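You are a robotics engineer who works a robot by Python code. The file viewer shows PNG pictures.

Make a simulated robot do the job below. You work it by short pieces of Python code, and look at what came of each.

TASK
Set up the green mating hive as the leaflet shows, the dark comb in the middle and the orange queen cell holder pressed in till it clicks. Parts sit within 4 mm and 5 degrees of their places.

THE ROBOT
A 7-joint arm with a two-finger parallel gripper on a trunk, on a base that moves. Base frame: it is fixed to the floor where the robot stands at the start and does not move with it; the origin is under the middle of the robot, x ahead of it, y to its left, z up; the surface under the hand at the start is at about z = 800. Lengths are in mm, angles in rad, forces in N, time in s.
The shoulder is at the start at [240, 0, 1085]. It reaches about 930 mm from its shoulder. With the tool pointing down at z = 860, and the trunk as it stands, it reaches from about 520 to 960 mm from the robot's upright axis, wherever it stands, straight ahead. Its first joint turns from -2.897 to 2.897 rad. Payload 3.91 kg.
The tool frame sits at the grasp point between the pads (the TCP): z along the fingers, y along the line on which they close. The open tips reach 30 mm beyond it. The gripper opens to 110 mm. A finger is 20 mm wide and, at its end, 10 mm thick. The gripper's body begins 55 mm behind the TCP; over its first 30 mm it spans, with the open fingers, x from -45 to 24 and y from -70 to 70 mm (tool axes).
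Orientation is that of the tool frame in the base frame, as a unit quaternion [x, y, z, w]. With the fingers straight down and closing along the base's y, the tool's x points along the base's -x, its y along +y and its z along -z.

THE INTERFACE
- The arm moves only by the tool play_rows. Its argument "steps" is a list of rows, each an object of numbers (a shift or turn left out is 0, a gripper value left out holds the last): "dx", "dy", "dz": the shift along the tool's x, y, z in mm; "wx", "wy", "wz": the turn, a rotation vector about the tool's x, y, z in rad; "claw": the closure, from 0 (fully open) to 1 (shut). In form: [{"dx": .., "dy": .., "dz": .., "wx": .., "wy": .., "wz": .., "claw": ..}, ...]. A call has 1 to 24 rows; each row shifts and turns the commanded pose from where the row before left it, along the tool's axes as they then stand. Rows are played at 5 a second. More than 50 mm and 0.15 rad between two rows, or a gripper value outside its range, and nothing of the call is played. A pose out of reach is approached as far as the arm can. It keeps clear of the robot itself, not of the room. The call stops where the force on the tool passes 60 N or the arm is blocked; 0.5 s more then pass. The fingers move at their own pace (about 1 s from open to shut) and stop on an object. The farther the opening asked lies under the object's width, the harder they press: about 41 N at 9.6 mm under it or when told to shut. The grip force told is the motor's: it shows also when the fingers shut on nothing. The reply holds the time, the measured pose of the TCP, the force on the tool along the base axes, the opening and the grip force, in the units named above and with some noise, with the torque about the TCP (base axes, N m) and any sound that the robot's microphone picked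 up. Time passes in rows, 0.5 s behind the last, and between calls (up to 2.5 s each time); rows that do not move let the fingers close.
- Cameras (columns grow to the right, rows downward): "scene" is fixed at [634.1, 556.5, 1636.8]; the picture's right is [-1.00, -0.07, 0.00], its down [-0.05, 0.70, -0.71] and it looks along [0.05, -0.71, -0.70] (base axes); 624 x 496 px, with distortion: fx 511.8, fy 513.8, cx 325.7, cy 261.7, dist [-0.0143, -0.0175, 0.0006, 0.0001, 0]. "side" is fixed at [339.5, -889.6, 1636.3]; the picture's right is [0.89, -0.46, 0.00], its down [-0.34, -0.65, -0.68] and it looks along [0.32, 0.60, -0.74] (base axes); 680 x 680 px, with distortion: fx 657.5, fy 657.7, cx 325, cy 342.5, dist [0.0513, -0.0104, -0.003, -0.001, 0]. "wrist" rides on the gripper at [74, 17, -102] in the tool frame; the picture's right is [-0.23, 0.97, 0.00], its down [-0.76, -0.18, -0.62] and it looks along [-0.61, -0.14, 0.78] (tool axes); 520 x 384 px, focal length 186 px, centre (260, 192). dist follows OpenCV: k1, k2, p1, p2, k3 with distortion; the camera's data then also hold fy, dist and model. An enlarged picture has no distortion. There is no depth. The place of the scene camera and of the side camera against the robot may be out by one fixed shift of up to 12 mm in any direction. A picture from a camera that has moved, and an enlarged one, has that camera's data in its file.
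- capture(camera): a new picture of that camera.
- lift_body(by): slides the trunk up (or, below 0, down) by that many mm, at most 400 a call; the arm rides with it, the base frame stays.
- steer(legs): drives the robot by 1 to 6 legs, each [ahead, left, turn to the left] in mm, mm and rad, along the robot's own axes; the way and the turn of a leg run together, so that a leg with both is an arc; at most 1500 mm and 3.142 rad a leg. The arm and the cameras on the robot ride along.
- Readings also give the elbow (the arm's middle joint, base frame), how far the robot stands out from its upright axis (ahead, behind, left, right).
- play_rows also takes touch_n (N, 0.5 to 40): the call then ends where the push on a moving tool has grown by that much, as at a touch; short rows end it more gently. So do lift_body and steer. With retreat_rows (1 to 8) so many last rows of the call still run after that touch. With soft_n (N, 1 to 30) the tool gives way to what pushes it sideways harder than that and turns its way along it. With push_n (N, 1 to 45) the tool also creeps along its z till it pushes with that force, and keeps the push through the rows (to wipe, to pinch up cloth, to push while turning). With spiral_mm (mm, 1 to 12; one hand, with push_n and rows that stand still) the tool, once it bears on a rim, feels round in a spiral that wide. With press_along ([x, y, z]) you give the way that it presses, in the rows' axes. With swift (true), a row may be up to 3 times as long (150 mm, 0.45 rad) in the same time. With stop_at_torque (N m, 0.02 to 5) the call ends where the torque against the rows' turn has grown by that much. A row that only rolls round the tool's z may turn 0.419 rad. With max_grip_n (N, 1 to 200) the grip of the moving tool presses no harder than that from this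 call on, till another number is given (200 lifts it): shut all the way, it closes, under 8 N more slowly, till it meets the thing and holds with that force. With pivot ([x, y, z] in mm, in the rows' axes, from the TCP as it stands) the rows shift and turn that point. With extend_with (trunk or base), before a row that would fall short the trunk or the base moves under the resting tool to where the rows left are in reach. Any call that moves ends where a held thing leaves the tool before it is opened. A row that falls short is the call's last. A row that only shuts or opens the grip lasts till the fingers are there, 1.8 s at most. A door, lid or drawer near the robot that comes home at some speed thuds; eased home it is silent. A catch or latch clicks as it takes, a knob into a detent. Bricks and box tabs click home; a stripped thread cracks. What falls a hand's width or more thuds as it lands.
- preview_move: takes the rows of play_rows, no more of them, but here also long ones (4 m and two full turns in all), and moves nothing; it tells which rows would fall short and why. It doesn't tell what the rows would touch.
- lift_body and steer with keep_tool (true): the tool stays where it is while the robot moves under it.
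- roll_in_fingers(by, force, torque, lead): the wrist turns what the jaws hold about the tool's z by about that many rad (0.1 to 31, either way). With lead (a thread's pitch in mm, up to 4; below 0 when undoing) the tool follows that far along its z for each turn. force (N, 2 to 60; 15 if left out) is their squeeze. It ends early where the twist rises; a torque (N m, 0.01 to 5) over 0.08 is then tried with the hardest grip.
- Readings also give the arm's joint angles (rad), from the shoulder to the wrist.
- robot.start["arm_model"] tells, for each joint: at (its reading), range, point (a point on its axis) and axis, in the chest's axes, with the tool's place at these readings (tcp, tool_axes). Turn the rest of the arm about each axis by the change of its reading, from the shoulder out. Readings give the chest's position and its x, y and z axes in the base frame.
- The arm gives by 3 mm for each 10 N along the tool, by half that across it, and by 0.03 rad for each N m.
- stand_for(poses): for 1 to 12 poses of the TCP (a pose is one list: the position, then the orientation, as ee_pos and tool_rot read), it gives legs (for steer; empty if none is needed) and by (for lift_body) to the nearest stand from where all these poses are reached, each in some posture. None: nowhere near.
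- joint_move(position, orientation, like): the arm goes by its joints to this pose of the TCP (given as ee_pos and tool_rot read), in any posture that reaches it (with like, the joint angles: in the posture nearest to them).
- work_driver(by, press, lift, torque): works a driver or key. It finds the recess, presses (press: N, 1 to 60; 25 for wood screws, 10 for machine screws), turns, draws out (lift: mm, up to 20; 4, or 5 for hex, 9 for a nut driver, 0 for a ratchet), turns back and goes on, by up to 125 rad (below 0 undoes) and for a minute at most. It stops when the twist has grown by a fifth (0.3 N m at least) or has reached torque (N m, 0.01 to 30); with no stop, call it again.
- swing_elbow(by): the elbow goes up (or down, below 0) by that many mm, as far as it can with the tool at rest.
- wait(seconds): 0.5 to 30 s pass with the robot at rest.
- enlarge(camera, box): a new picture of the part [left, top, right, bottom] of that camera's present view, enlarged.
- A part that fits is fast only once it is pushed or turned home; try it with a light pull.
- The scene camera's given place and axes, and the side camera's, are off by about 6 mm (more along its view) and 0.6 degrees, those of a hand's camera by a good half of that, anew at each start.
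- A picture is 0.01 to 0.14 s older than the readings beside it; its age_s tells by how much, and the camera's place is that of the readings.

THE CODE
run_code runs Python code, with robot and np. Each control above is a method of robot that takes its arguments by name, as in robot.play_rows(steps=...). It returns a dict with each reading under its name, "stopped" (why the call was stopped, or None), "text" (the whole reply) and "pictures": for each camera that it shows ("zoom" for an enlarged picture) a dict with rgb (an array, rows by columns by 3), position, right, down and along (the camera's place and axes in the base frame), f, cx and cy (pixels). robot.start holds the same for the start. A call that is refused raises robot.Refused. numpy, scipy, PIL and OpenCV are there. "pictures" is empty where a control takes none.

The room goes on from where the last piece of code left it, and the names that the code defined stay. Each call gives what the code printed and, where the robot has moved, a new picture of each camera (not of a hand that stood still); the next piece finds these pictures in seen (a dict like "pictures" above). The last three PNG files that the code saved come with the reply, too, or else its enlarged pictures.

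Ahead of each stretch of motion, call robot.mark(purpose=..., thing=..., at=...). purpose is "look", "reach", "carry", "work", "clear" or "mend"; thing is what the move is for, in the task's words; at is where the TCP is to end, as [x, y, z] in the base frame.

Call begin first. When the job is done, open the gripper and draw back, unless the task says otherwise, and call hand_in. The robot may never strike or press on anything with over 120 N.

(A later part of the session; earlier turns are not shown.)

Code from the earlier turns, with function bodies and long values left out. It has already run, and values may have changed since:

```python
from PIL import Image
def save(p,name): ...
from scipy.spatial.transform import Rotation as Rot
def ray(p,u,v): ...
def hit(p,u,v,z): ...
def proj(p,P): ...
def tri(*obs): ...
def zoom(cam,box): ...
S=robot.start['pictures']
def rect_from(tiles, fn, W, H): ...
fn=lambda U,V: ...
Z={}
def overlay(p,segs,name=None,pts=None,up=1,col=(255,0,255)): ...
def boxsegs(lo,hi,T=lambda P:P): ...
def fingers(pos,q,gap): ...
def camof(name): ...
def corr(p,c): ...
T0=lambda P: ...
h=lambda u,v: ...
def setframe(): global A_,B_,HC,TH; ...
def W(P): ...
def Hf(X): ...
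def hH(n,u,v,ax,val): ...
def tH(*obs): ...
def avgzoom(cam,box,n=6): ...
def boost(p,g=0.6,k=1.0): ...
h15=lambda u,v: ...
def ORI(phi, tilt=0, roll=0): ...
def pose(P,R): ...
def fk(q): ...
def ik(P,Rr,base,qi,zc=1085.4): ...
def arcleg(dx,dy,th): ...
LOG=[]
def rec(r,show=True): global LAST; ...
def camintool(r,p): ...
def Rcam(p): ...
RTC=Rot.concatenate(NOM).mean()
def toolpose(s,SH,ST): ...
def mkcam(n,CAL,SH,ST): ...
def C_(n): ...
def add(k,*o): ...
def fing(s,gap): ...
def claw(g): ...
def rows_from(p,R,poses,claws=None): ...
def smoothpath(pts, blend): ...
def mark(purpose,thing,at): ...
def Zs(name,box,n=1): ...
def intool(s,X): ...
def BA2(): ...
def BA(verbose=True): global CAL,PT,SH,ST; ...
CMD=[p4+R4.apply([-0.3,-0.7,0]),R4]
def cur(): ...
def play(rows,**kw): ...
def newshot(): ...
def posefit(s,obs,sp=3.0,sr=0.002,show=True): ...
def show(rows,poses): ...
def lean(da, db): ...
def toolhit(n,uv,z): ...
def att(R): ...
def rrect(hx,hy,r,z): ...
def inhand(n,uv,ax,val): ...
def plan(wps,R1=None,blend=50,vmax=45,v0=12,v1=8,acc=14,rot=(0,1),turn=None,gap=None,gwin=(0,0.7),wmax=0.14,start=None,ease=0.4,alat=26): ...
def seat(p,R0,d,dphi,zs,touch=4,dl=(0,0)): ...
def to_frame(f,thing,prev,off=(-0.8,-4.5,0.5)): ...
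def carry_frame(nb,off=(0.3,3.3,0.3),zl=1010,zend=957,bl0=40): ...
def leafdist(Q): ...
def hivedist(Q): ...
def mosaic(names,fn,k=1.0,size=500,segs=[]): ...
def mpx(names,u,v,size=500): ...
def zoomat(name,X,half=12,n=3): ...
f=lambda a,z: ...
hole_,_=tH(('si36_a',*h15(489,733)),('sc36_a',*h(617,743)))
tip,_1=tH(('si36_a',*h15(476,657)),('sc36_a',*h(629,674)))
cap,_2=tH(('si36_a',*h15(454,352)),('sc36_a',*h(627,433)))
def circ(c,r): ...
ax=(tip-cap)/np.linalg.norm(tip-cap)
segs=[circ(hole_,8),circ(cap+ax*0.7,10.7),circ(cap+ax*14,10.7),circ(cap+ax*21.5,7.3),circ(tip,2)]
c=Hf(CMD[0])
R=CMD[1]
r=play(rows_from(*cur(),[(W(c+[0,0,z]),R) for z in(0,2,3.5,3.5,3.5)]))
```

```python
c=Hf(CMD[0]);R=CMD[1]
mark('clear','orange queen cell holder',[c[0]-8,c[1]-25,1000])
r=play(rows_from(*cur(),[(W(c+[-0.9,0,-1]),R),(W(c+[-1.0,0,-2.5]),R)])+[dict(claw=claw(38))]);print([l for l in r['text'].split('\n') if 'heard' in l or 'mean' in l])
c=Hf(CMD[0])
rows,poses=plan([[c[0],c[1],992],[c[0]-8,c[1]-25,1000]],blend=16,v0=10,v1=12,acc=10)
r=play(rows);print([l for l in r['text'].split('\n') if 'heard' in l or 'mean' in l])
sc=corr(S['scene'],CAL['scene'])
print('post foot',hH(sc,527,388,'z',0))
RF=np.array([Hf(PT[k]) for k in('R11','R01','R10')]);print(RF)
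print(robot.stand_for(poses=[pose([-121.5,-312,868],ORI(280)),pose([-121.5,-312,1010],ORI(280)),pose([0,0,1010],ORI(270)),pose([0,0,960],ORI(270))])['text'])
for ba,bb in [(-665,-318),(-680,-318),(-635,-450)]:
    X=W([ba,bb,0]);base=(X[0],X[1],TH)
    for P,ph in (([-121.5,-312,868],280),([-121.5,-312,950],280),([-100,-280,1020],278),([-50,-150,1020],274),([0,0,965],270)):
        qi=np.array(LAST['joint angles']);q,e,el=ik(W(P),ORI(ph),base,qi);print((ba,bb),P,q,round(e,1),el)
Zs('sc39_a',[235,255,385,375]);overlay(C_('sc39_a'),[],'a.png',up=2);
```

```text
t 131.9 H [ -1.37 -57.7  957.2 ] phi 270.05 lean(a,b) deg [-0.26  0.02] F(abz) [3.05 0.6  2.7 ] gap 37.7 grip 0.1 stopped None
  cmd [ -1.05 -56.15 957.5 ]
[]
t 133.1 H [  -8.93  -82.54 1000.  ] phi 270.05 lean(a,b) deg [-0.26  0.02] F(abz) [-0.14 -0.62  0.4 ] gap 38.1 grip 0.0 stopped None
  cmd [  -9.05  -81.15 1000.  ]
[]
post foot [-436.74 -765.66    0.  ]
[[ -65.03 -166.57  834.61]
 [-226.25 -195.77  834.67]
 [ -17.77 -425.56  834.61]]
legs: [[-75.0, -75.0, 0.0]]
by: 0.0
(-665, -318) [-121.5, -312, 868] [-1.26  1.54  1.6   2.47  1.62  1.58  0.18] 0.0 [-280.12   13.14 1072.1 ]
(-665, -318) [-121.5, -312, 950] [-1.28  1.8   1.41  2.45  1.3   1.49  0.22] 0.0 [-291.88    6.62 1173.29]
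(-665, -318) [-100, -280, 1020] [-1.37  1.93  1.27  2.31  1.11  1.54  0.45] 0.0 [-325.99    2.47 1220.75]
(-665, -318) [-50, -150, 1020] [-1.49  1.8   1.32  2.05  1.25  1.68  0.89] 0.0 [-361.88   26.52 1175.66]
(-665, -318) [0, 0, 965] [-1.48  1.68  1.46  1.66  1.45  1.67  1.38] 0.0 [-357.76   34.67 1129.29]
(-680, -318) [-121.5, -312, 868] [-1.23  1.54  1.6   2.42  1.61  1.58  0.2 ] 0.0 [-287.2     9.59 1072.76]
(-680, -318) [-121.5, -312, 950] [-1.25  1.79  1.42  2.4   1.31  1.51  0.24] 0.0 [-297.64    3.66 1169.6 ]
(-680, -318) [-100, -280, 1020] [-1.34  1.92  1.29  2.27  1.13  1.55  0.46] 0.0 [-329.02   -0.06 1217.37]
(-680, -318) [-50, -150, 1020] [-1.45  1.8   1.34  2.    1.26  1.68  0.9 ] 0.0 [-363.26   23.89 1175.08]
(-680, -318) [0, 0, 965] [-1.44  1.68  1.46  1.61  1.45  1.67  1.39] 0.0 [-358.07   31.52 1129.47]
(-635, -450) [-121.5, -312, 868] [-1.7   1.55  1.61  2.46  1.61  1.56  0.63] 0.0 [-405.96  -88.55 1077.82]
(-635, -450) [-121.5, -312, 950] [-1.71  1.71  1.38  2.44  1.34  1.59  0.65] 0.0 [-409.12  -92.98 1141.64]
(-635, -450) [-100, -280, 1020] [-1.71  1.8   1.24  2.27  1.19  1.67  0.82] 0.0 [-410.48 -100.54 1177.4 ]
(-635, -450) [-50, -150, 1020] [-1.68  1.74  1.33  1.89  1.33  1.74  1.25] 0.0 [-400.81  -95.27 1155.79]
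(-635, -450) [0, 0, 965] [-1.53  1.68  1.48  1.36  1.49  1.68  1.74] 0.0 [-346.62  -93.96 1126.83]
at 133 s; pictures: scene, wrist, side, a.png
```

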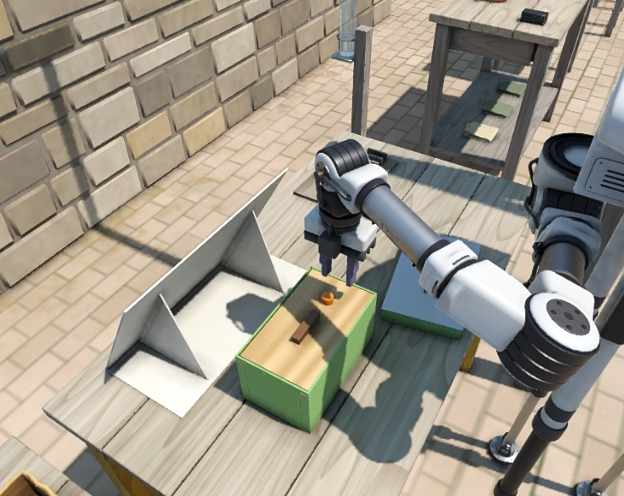

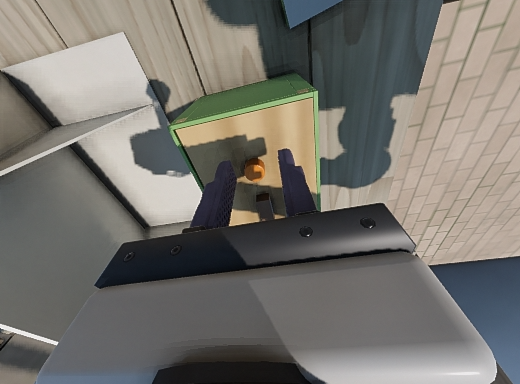

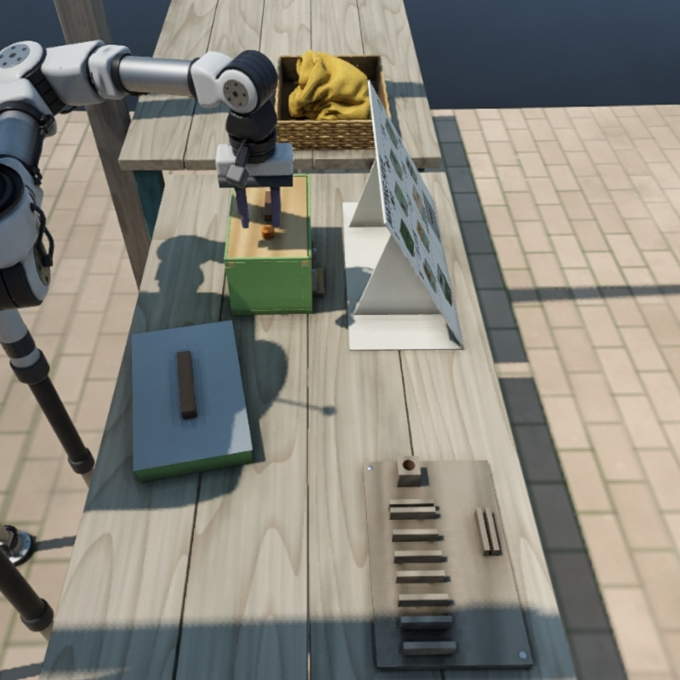

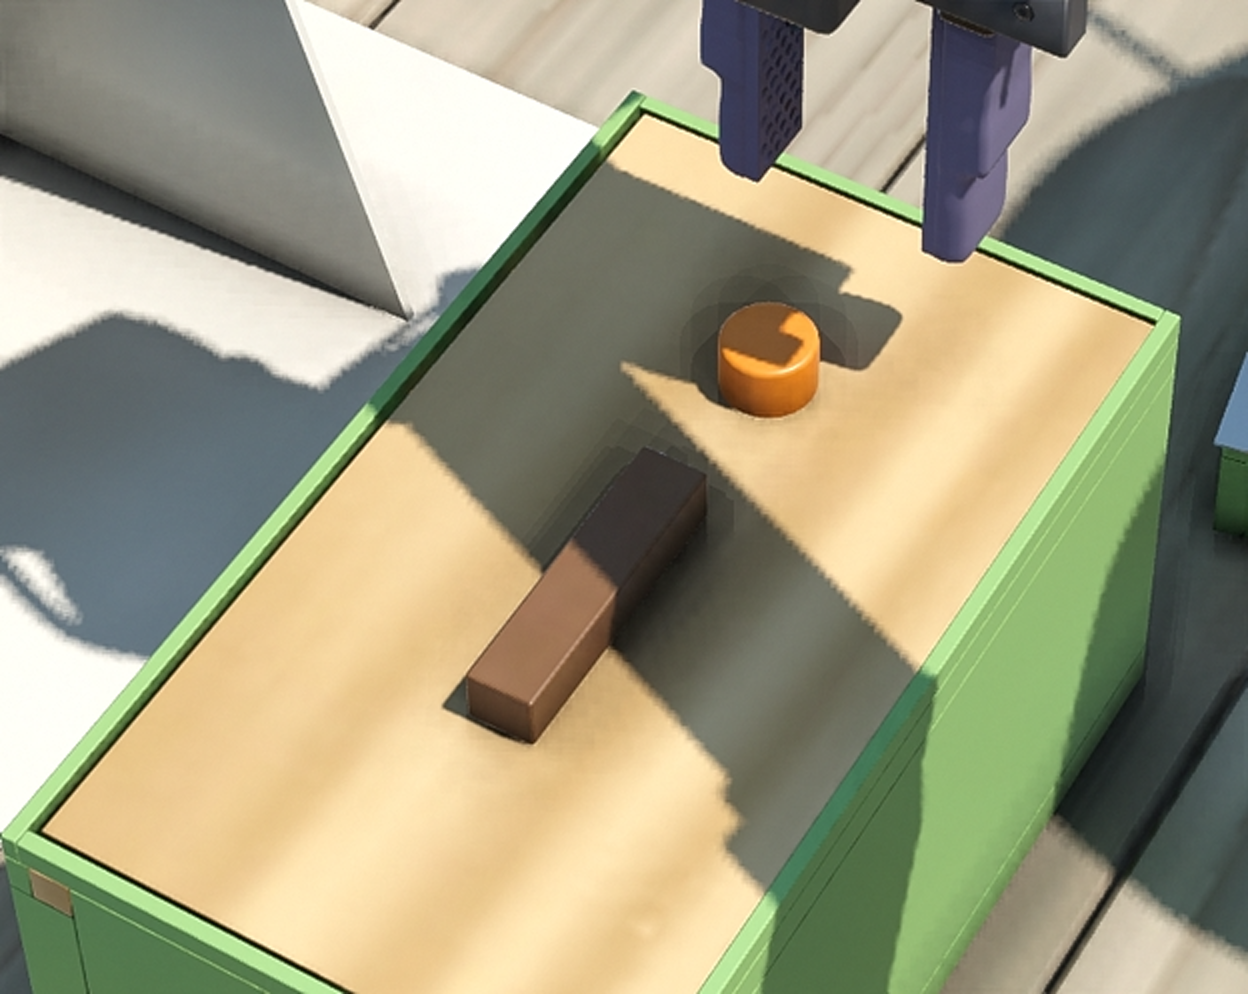

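```python
rc=(RF[1]+RF[2])/2;e=RF[2]-RF[0];phir=np.degrees(np.arctan2(e[1],e[0]))%360;print(rc,phir)
mark('reach','roof',[rc[0],rc[1],868.6])
e0=np.array(LAST['ee_pos']);b0=np.array(LAST['robot x, y, heading'])
r=rec(robot.steer(legs=[[-120,0,0]]));print(r['text'])
STAND=2
Rr=Rcam(robot.capture(camera='wrist')['pictures']['wrist'])*RTC.inv()
CMD[0]=np.array(r['ee_pos'],float);CMD[1]=Rr
s=newshot()
hov=np.array([rc[0],rc[1]-1.5,854.5+39])
rows,poses=plan([[rc[0],rc[1]+8,975],hov],ORI(phir),blend=55,v0=10,v1=6,acc=12,rot=(0.1,0.85));show(rows,poses)
```

```text
[-122.01 -310.66  834.64] 280.3424639290864
t 134.8 H [-128.29  -81.53  999.1 ] phi 269.89 lean(a,b) deg [-0.19  0.12] F(abz) [ 0.45 -0.    0.9 ] gap 38.1 grip 0.0 stopped None
clock: 134.8
ee_pos: [547.3, -18.7, 999.1]
tool_rot: [-0.529, 0.849, -0.002, 0.0]
ft_force: [0.4, -0.2, 0.9]
torque: [-0.01, 0.03, -0.03]
finger_gap: 38.1
finger_force: 0.0
joint angles: [-1.765, 1.714, 1.312, 2.15, 1.309, 1.702, 1.133]
elbow: [299.7, 238.4, 1147.1]
trunk travel left (down, up): [-602.0, 80.0]
robot x, y, heading: [-42.9, 11.4, -0.472]
stands out: [601.0, 340.0, 424.0, 340.0]
chest position: [77.3, -48.2, 1086.2]
chest axes: [[0.8917, -0.4527, -0.0004], [0.4527, 0.8917, 0.0], [0.0004, -0.0002, 1.0]]
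shot 38 cam-derived [-128.75  -80.56  998.5 ] ee [-128.29  -81.53  999.1 ] cmd [-128.29  -81.53  999.1 ] rot vs cmd (deg) [0. 0. 0.]
10 rows; max turn 0.043 every row is in reach
[[-128, -97, 997, 270], [-127, -125, 994, 270], [-126, -164, 990, 272], [-125, -208, 985, 275], [-123, -251, 980, 277], [-123, -286, 967, 279], [-122, -304, 942, 280], [-122, -309, 919, 280], [-122, -311, 903, 280], [-122, -312, 894, 280]]
at 135 s; pictures: scene, wrist, side
```

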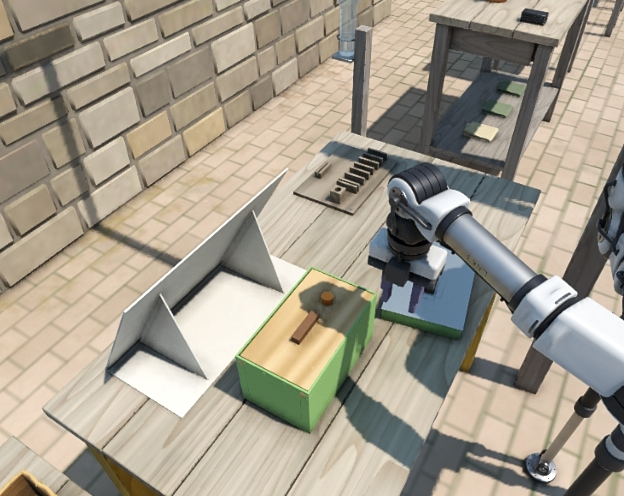

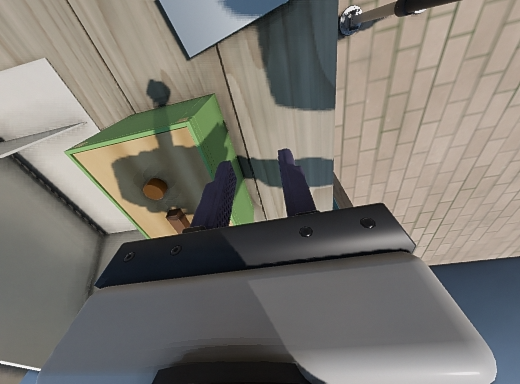

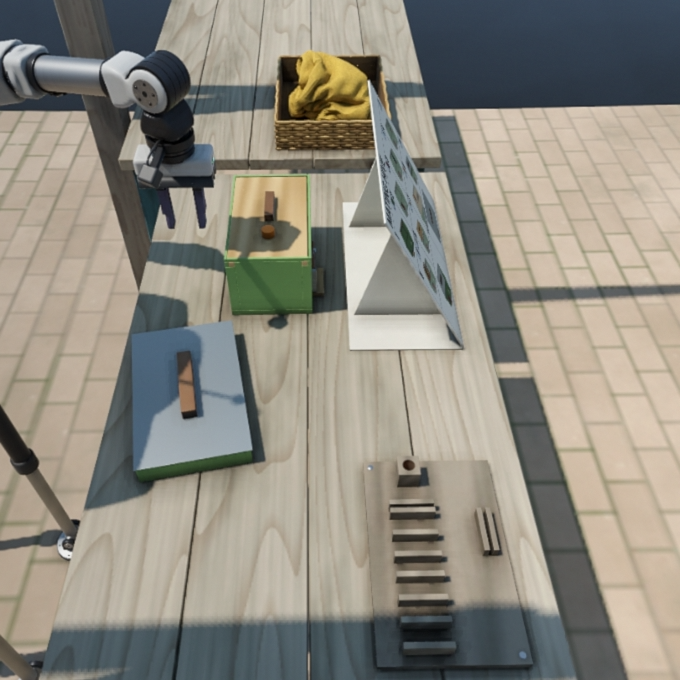

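```python
r=play(rows);s=newshot()
Zs('wr40_a',[40,0,480,260]);overlay(C_('wr40_a'),fing(s,r['finger_gap']),'a.png',pts=np.array([PT[k] for k in('R11','R01','R10','H00','B00','H10','B10')]),up=2)
Zs('si40_a',[110,315,280,485]);overlay(C_('si40_a'),fing(s,r['finger_gap']),'b.png',up=1.5);
```

```text
t 137.8 H [-121.92 -311.02  893.3 ] phi 280.35 lean(a,b) deg [-0.1 -0.2] F(abz) [-0.4   0.36 -0.4 ] gap 38.1 grip 0.1 stopped None
  cmd [-122.01 -312.16  893.5 ]
shot 39 cam-derived [-122.76 -310.41  893.63] ee [-121.92 -311.02  893.3 ] cmd [-122.01 -312.16  893.5 ] rot vs cmd (deg) [-0.02 -0.23 -0.15]
at 138 s; pictures: scene, wrist, side, a.png, b.png
```

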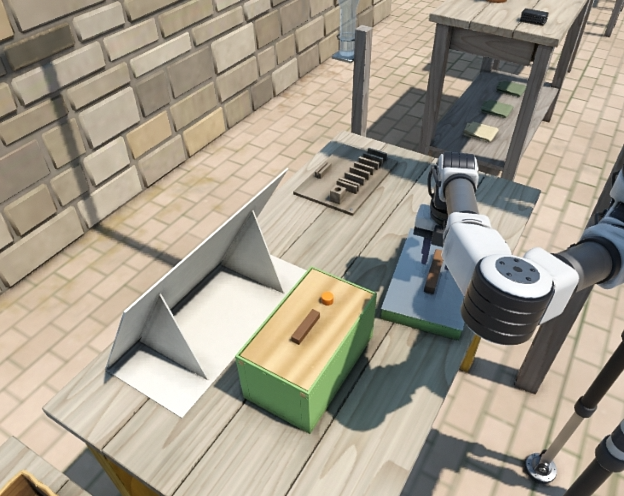

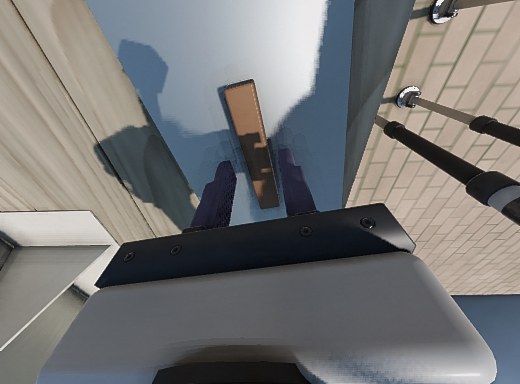

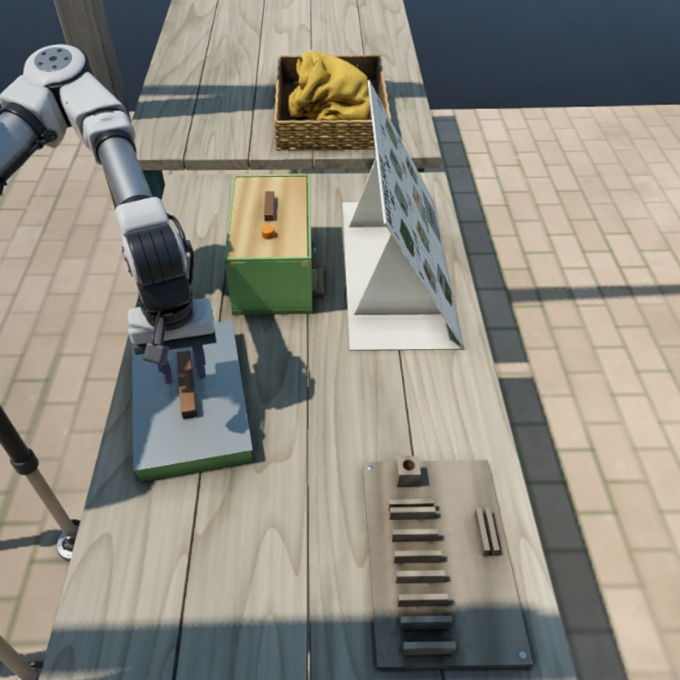

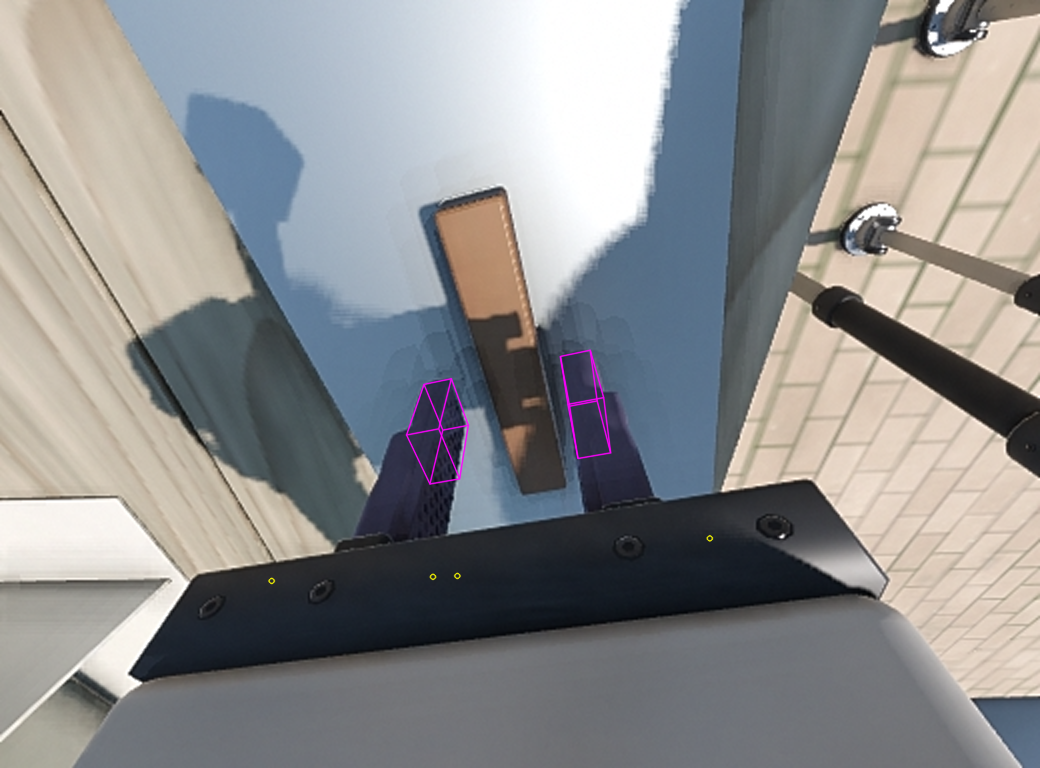

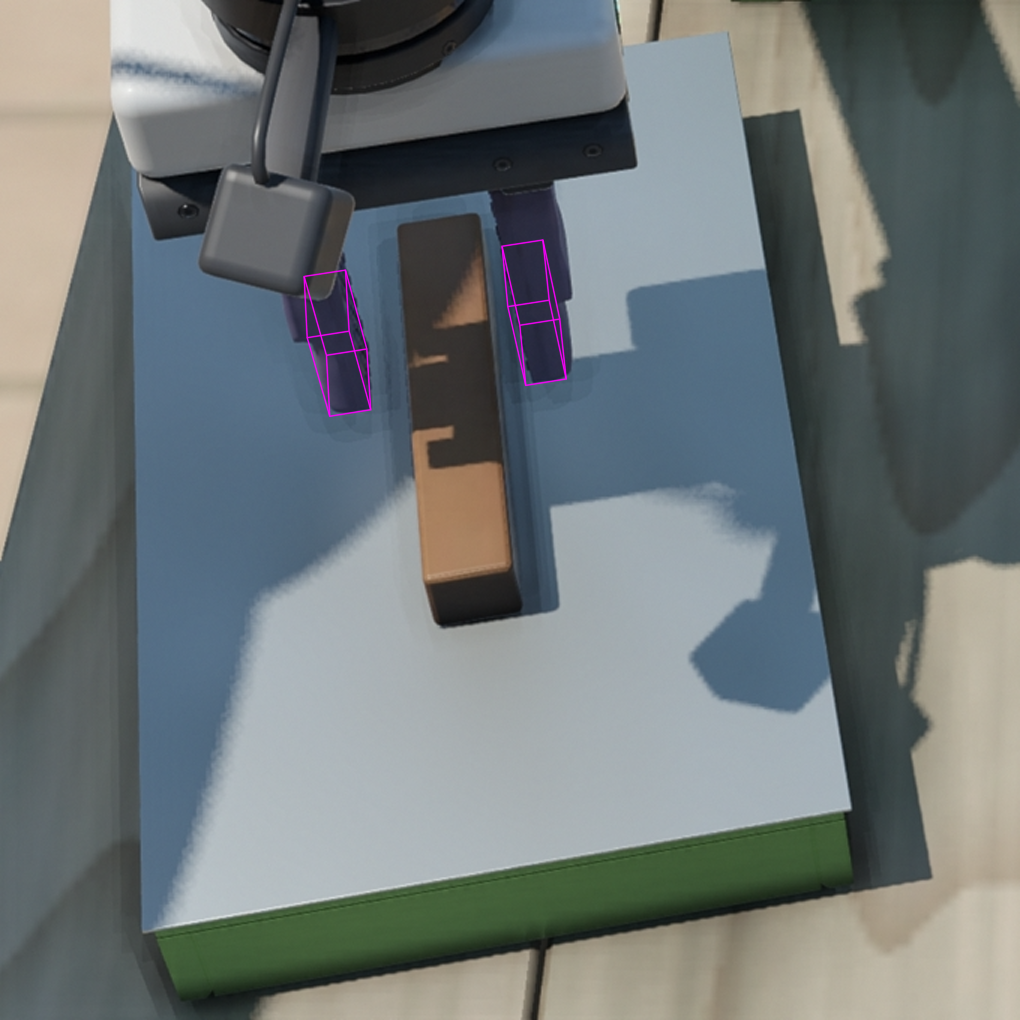

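```python
HT=np.array([inhand('wr40_a',h(*uv),'z',39.0) for uv in[(434,212),(506,194),(567,489),(522,495)]]);print(HT,HT.mean(0))
e=HT[0]+HT[1]-HT[2]-HT[3];dy=np.arctan2(e[1],e[0]);print(np.degrees(dy),np.linalg.norm(e)/2)
print('edges',[inhand('wr40_a',h(*uv),'z',58.9) for uv in[(105,0),(370,508),(745,0),(712,490)]])
print('skirt',[hH('si40_a',*h15(*uv),'z',800.4) for uv in[(182,1000),(213,997),(826,888),(854,882)]],hH('si40_a',*h15(143,932),'z',834.6),hH('si40_a',*h15(850,809),'z',834.6))
p,R=CMD
T=p+R.apply([HT.mean(0)[0],HT.mean(0)[1],24.5])
rows,poses=plan([Hf(T)],R*Rot.from_rotvec([0,0,dy]),v0=6,v1=4,acc=6,rot=(0,0.7))
r=play(rows+[dict(claw=1.0),{},{}]);s=newshot()
CMD[0]=W([rc[0],rc[1],869.0]);c=Hf(CMD[0])
rows,poses=plan([[c[0],c[1],985],[-80,-215,1024],[-0.3,1.5,1024],[-0.3,1.5,1016]],ORI(270),blend=[55,50,7],v0=7,v1=5,acc=10,vmax=42,rot=(0.2,0.8))
show(rows,poses)
gx,gy=np.meshgrid(np.linspace(-132,132,30),np.linspace(-82,82,14));ROOF=np.stack([gx.ravel(),gy.ravel(),0*gx.ravel()+68.6],1)
print([(round(leafdist(Hf(p+q.apply(ROOF)))),round(hivedist(Hf(p+q.apply(ROOF))))) for p,q in poses])
```

```text
[[ 58.54  -9.31  39.  ]
 [ 58.36  12.24  39.  ]
 [-58.94  11.39  39.  ]
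 [-58.12  -9.04  39.  ]] [-0.04  1.32 39.  ]
0.14251401163115393 116.9793848586768
edges [array([121.65, -80.69,  58.9 ]), array([-68.34, -93.43,  58.9 ]), array([84.9 , 82.71, 58.9 ]), array([-94.66,  82.12,  58.9 ])]
skirt [array([-177.36, -452.12,  800.4 ]), array([-170.15, -451.49,  800.4 ]), array([ -26.68, -425.08,  800.4 ]), array([ -19.99, -423.56,  800.4 ])] [-178.89 -454.69  834.6 ] [ -18.12 -425.32  834.6 ]
t 140.3 H [-124.53 -312.74  870.6 ] phi 280.35 lean(a,b) deg [-0.15 -0.05] F(abz) [ 0.27  0.36 -0.3 ] gap 21.7 grip 41.5 stopped None
  cmd [-123.31 -312.36  869.  ]
shot 40 cam-derived [-125.96 -311.01  870.69] ee [-124.53 -312.74  870.6 ] cmd [-123.31 -312.36  869.  ] rot vs cmd (deg) [-0.12 -0.19  0.07]
15 rows; max turn 0.033 every row is in reach
[[-122, -311, 881, 280], [-122, -311, 903, 280], [-122, -311, 934, 280], [-118, -301, 972, 280], [-106, -273, 999, 278], [-90, -237, 1014, 277], [-75, -200, 1022, 275], [-60, -161, 1024, 273], [-46, -122, 1024, 271], [-33, -86, 1024, 270], [-22, -57, 1024, 270], [-13, -32, 1024, 270], [-6, -14, 1024, 270], [-1, -1, 1023, 270], [0, 2, 1016, 270]]
[(216, 46), (222, 46), (230, 46), (234, 37), (222, 11), (203, 17), (184, 25), (166, 27), (150, 27), (137, 27), (127, 27), (118, 27), (111, 27), (106, 26), (103, 19)]
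at 140 s; pictures: scene, wrist, side
```

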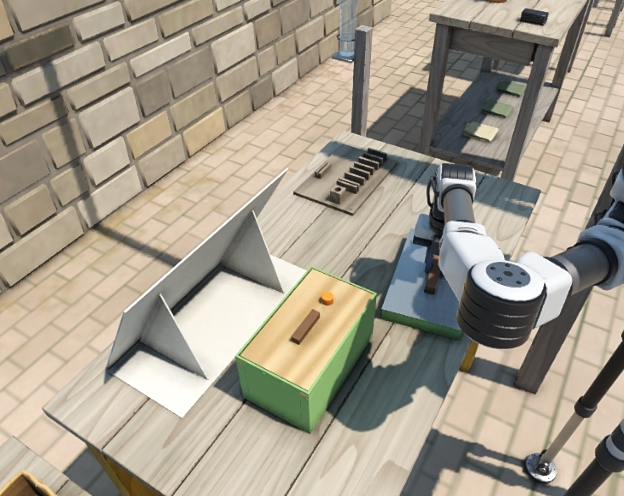

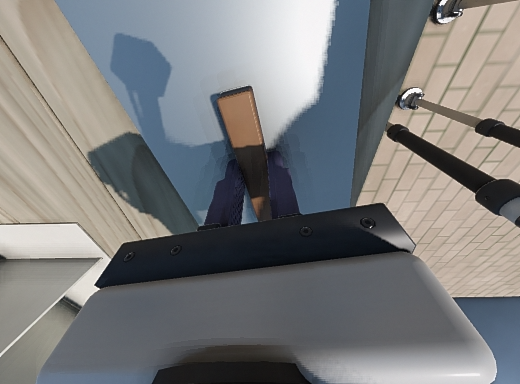

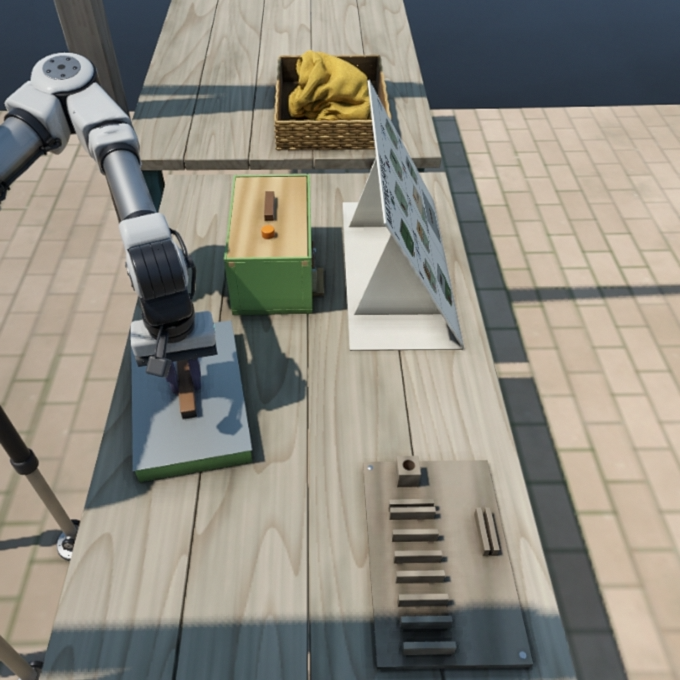

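```python
rows,poses=plan([[c[0],c[1],1028],[-0.3,1.5,1028],[-0.3,1.5,1002]],ORI(270),blend=[55,16],v0=7,v1=5,acc=10,vmax=42,rot=(0.25,0.8))
show(rows,poses);print([round(hivedist(Hf(p+q.apply(ROOF)))) for p,q in poses])
mark('carry','roof',[-0.3,0,980])
r=play(rows);s=newshot()
cs2=[(-78,126),(78,126),(-78,-126),(78,-126)]
SI=[zoomat(f'si41_c{i}',[a,b,945],11) for i,(a,b) in enumerate(cs2)];mosaic(SI,'a.png')
SC=[zoomat(f'sc41_c{i}',[a,b,945],11) for i,(a,b) in enumerate(cs2)];mosaic(SC,'b.png')
```

```text
17 rows; max turn 0.031 every row is in reach
[[-122, -311, 880, 280], [-122, -311, 901, 280], [-122, -311, 930, 280], [-122, -311, 968, 280], [-120, -305, 1004, 280], [-111, -283, 1024, 279], [-97, -248, 1028, 277], [-83, -210, 1028, 276], [-68, -173, 1028, 274], [-54, -135, 1028, 272], [-39, -99, 1028, 271], [-27, -66, 1028, 270], [-16, -39, 1028, 270], [-7, -16, 1028, 270], [-1, -1, 1022, 270], [0, 2, 1010, 270], [0, 2, 1002, 270]]
[46, 46, 46, 46, 41, 34, 31, 31, 31, 31, 31, 31, 31, 31, 25, 13, 5]
t 144.3 H [  -1.05    0.88 1001.2 ] phi 269.79 lean(a,b) deg [ 0.04 -0.16] F(abz) [ 0.5   0.35 -3.1 ] gap 21.7 grip 40.9 stopped None
  cmd [  -0.3    1.5 1002. ]
shot 41 cam-derived [  -1.29    0.57 1001.33] ee [  -1.05    0.88 1001.2 ] cmd [  -0.3    1.5 1002. ] rot vs cmd (deg) [ 0.01 -0.02  0.07]
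at 144 s; pictures: scene, wrist, side, a.png, b.png
```

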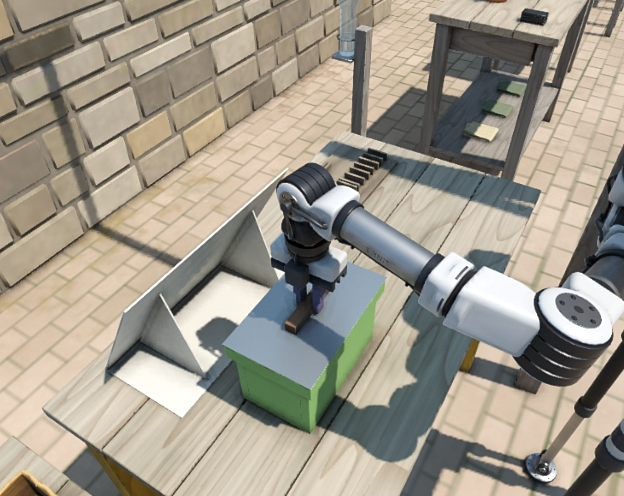

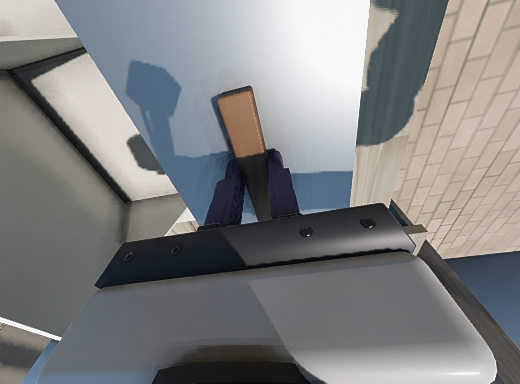

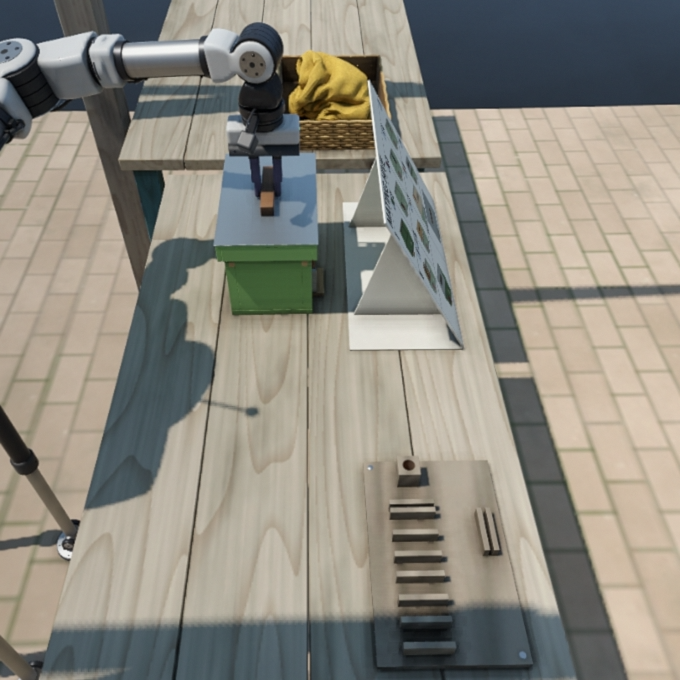

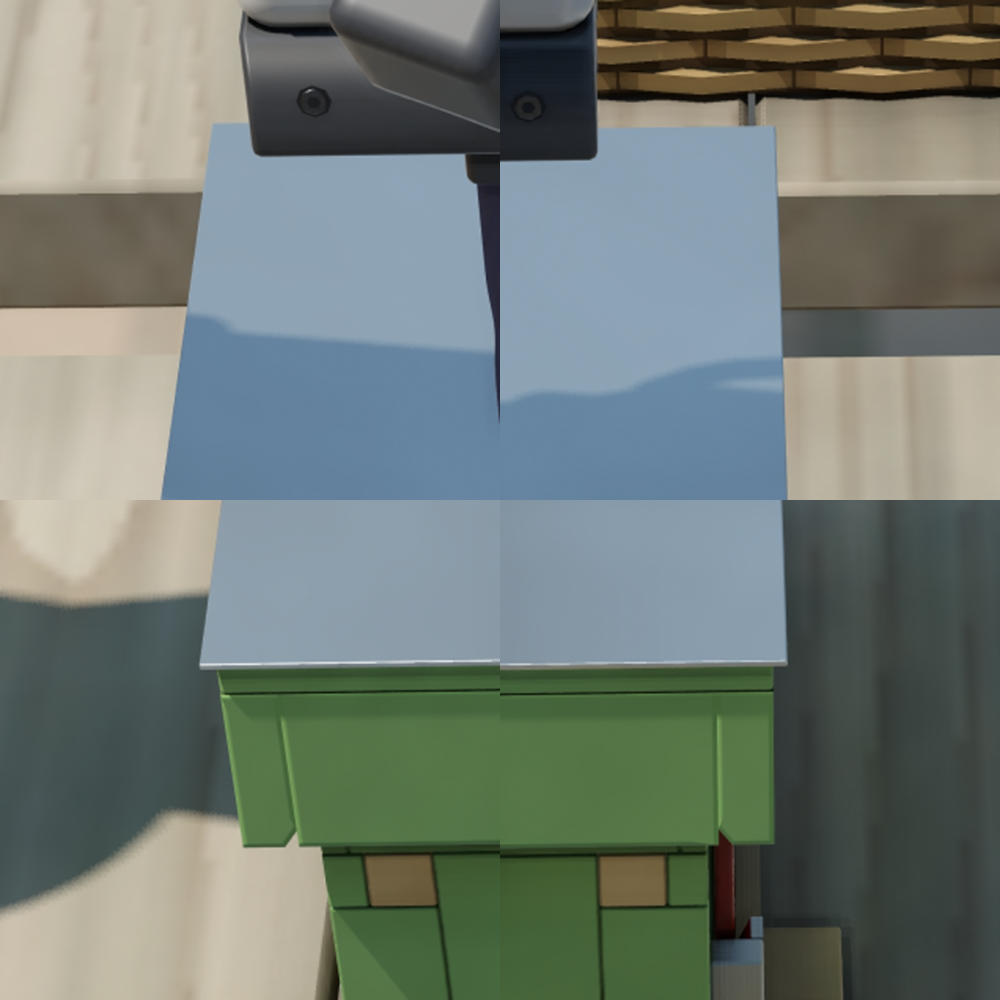

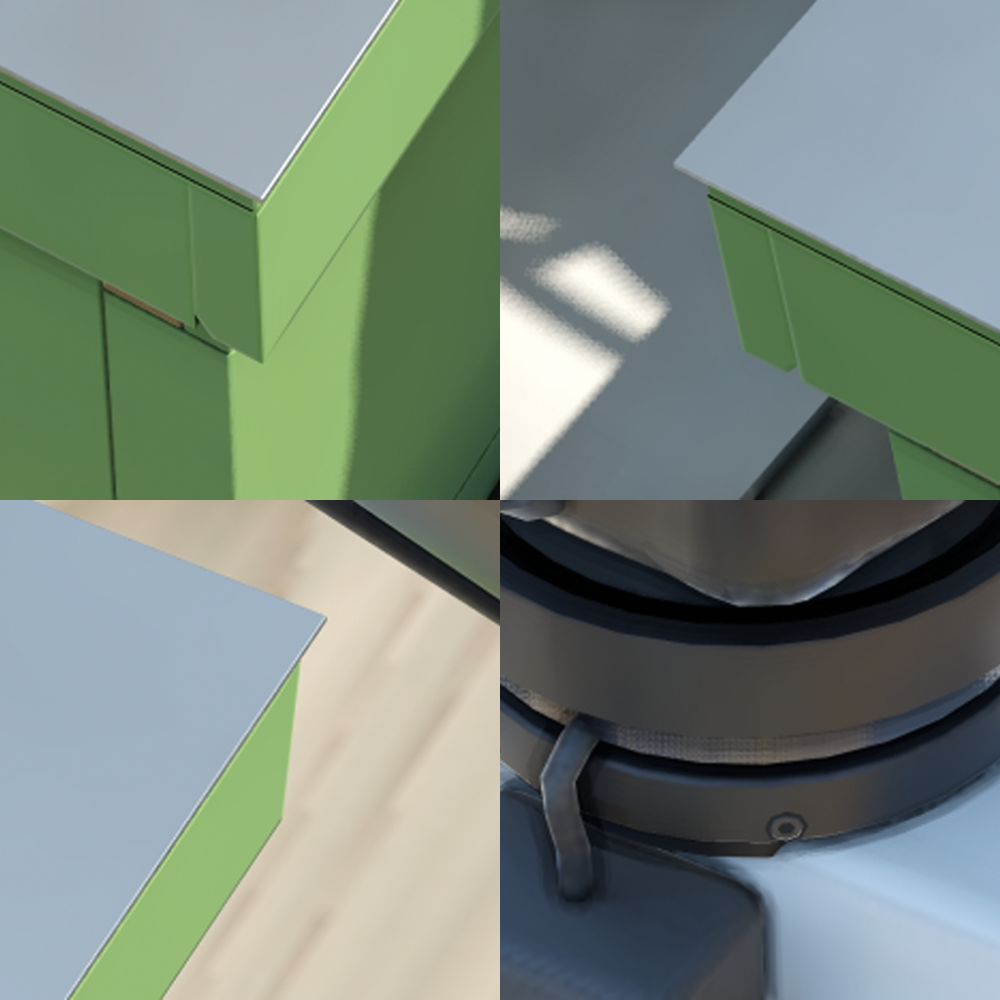

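```python
import inspect
P={}
P['c01']=tH(mpx(SI,213,124),mpx(SC,262,199))
P['c11']=tH(mpx(SI,775,127),mpx(SC,673,163))
P['c00']=tH(mpx(SI,200,664),mpx(SC,327,618))
for k,v in P.items(): print(k,v)
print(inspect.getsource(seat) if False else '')
print(CMD)
```

```text
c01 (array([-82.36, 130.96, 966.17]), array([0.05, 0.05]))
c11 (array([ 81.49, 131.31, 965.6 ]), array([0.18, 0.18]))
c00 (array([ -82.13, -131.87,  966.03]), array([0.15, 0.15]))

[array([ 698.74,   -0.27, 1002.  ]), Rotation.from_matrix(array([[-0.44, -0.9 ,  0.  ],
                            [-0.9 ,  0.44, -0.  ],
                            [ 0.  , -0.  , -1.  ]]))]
at 144 s; pictures: none, as the robot has not moved
```

```python
import dis
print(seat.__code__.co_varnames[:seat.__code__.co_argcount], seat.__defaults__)
dis.dis(seat)
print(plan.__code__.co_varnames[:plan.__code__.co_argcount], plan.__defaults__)
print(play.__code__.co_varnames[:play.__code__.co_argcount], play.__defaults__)
```

```text
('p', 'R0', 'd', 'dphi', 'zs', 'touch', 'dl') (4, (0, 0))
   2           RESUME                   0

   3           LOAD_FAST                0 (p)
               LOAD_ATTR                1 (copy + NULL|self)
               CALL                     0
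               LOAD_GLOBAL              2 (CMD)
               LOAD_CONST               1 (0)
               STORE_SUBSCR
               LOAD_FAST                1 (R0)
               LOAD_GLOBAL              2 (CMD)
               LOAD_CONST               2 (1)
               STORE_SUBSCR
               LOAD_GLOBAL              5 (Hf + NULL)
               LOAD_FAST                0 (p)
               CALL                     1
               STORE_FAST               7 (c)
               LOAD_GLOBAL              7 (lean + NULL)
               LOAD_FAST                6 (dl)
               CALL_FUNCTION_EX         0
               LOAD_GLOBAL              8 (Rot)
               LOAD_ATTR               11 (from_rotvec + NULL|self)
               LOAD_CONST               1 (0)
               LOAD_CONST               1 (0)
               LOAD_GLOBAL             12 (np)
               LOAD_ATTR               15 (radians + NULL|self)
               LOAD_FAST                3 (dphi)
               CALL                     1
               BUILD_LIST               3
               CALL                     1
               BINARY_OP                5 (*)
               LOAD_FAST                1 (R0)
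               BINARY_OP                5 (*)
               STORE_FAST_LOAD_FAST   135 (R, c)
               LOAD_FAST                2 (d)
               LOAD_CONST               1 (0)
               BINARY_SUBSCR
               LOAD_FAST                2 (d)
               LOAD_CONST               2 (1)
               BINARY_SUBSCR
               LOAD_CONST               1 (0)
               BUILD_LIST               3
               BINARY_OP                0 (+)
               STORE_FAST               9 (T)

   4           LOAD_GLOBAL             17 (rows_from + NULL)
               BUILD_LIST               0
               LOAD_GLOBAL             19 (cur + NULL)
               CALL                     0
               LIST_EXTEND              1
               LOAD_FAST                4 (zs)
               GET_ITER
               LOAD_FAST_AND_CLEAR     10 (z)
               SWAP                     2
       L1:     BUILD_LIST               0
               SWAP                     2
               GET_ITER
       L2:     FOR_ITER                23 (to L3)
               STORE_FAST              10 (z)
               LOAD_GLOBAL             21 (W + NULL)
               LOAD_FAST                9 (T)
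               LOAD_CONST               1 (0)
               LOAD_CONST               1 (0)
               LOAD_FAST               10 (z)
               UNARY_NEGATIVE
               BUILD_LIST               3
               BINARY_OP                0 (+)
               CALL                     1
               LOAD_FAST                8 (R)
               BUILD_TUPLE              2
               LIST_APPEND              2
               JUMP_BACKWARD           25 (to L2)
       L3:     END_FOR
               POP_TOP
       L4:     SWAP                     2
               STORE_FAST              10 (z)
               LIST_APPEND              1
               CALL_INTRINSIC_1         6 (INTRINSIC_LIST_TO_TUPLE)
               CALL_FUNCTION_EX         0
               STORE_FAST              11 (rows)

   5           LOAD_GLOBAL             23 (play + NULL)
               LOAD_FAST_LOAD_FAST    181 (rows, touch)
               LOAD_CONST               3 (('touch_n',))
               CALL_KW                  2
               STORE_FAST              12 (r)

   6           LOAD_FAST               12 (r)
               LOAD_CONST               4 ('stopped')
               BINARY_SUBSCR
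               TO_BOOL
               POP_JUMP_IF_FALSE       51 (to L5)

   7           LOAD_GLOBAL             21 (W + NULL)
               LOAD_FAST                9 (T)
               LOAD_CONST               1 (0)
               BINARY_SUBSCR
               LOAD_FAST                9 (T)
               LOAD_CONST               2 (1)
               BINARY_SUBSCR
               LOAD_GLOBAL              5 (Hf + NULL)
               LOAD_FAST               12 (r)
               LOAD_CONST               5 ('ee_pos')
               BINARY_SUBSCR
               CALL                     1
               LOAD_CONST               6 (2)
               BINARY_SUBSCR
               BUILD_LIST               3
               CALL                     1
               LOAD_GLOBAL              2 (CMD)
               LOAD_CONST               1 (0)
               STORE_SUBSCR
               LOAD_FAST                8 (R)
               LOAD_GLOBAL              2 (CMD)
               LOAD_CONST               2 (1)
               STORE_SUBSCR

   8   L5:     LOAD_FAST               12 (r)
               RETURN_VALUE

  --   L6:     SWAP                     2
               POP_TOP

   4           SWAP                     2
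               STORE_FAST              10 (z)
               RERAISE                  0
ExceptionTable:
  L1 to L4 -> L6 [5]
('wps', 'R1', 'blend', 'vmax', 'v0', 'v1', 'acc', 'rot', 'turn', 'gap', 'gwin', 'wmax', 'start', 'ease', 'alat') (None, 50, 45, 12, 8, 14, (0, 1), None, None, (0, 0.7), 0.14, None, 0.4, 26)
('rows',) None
at 144 s; pictures: none, as the robot has not moved
```

```python
mark('carry','roof',(-0.25,1.55,975))
r=seat(CMD[0],CMD[1],(0.05,0.05),0,(2,5,8,11,14,17,20,23,26,29,32,35,38),touch=6)
print(r['text'])
print(Hf(r['ee_pos']))
```

```text
t 146.4 H [ -1.38  -0.72 986.8 ] phi 270.05 lean(a,b) deg [-0.22 -0.13] F(abz) [ 0.13 -0.27 -2.4 ] gap 21.7 grip 40.9 stopped stopped in row 8: the force on the tool changed by as much as was asked; the commanded pose now lies on the row's line, as far along as the tool got
clock: 146.4
ee_pos: [696.8, -1.8, 986.8]
tool_rot: [-0.53, 0.848, -0.001, 0.002]
ft_force: [0.0, -0.3, -2.4]
torque: [0.08, -0.03, 0.05]
finger_gap: 21.7
finger_force: 40.9
joint angles: [-1.464, 1.73, 1.456, 1.618, 1.407, 1.676, 1.384]
elbow: [389.7, 185.6, 1147.8]
joints allow a turn about the tool's z of: [1.571, -3.84]
trunk travel left (down, up): [-602.0, 81.0]
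robot x, y, heading: [-43.3, 11.6, -0.472]
stands out: [727.0, 340.0, 413.0, 340.0]
chest position: [78.4, -49.7, 1086.2]
chest axes: [[0.8917, -0.4527, -0.0001], [0.4527, 0.8917, 0.0], [0.0001, 0.0, 1.0]]
stopped in row 8: the force on the tool changed by as much as was asked; the commanded pose now lies on the row's line, as far along as the tool got
  cmd [ -1.38  -0.72 986.8 ]
clock: 146.4
ee_pos: [696.8, -1.8, 986.8]
tool_rot: [-0.53, 0.848, -0.001, 0.002]
ft_force: [0.0, -0.3, -2.4]
torque: [0.08, -0.03, 0.05]
finger_gap: 21.7
finger_force: 40.9
joint angles: [-1.464, 1.73, 1.456, 1.618, 1.407, 1.676, 1.384]
elbow: [389.7, 185.6, 1147.8]
joints allow a turn about the tool's z of: [1.571, -3.84]
trunk travel left (down, up): [-602.0, 81.0]
robot x, y, heading: [-43.3, 11.6, -0.472]
stands out: [727.0, 340.0, 413.0, 340.0]
chest position: [78.4, -49.7, 1086.2]
chest axes: [[0.8917, -0.4527, -0.0001], [0.4527, 0.8917, 0.0], [0.0001, 0.0, 1.0]]
stopped in row 8: the force on the tool changed by as much as was asked; the commanded pose now lies on the row's line, as far along as the tool got
[ -1.38  -0.72 986.8 ]
at 146 s; pictures: scene, wrist, side
```

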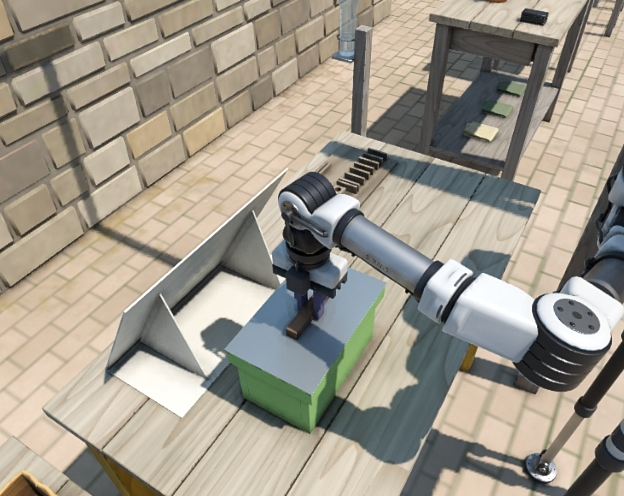

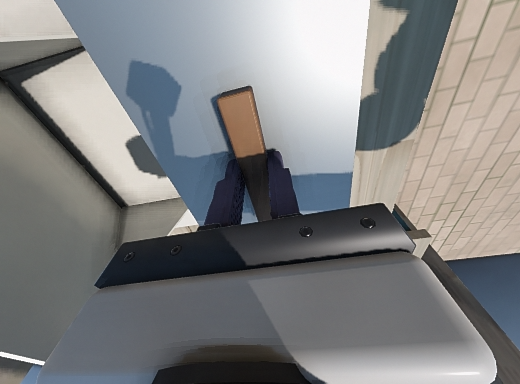

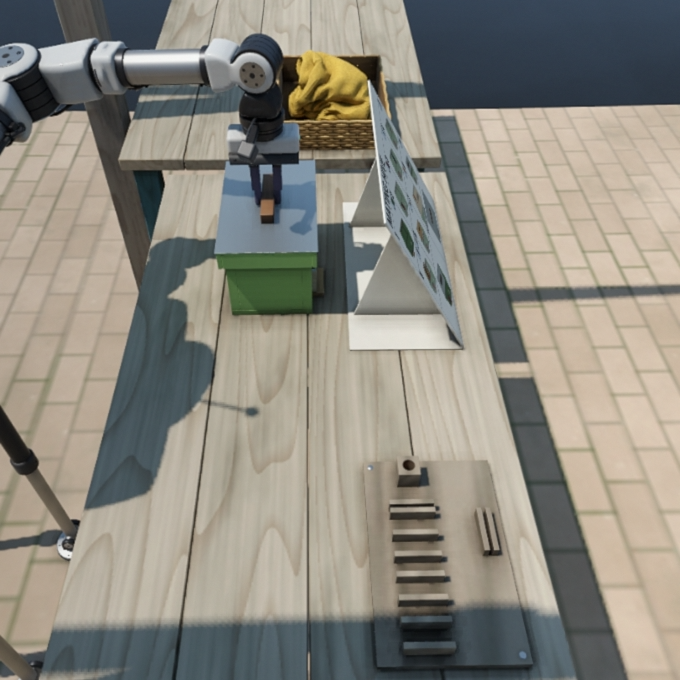

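```python
newshot()
cs3=[(-82.2,131.2,951.5),(81.6,131.2,951.5),(-82.2,-131.6,951.5),(81.6,-131.6,951.5)]
SI=[f'si42_c{i}' for i in range(4)]; SC=[f'sc42_c{i}' for i in range(4)]
for n,c in zip(SI,cs3): zoomat(n,list(c),11)
for n,c in zip(SC,cs3): zoomat(n,list(c),11)
mosaic(SI,'m_si42.png'); mosaic(SC,'m_sc42.png')
```

```text
shot 42 cam-derived [ -2.81  -0.06 986.56] ee [ -1.38  -0.72 986.8 ] cmd [ -0.25   1.55 986.8 ] rot vs cmd (deg) [-0.    0.04  0.11]
at 146 s; pictures: m_si42.png, m_sc42.png
```

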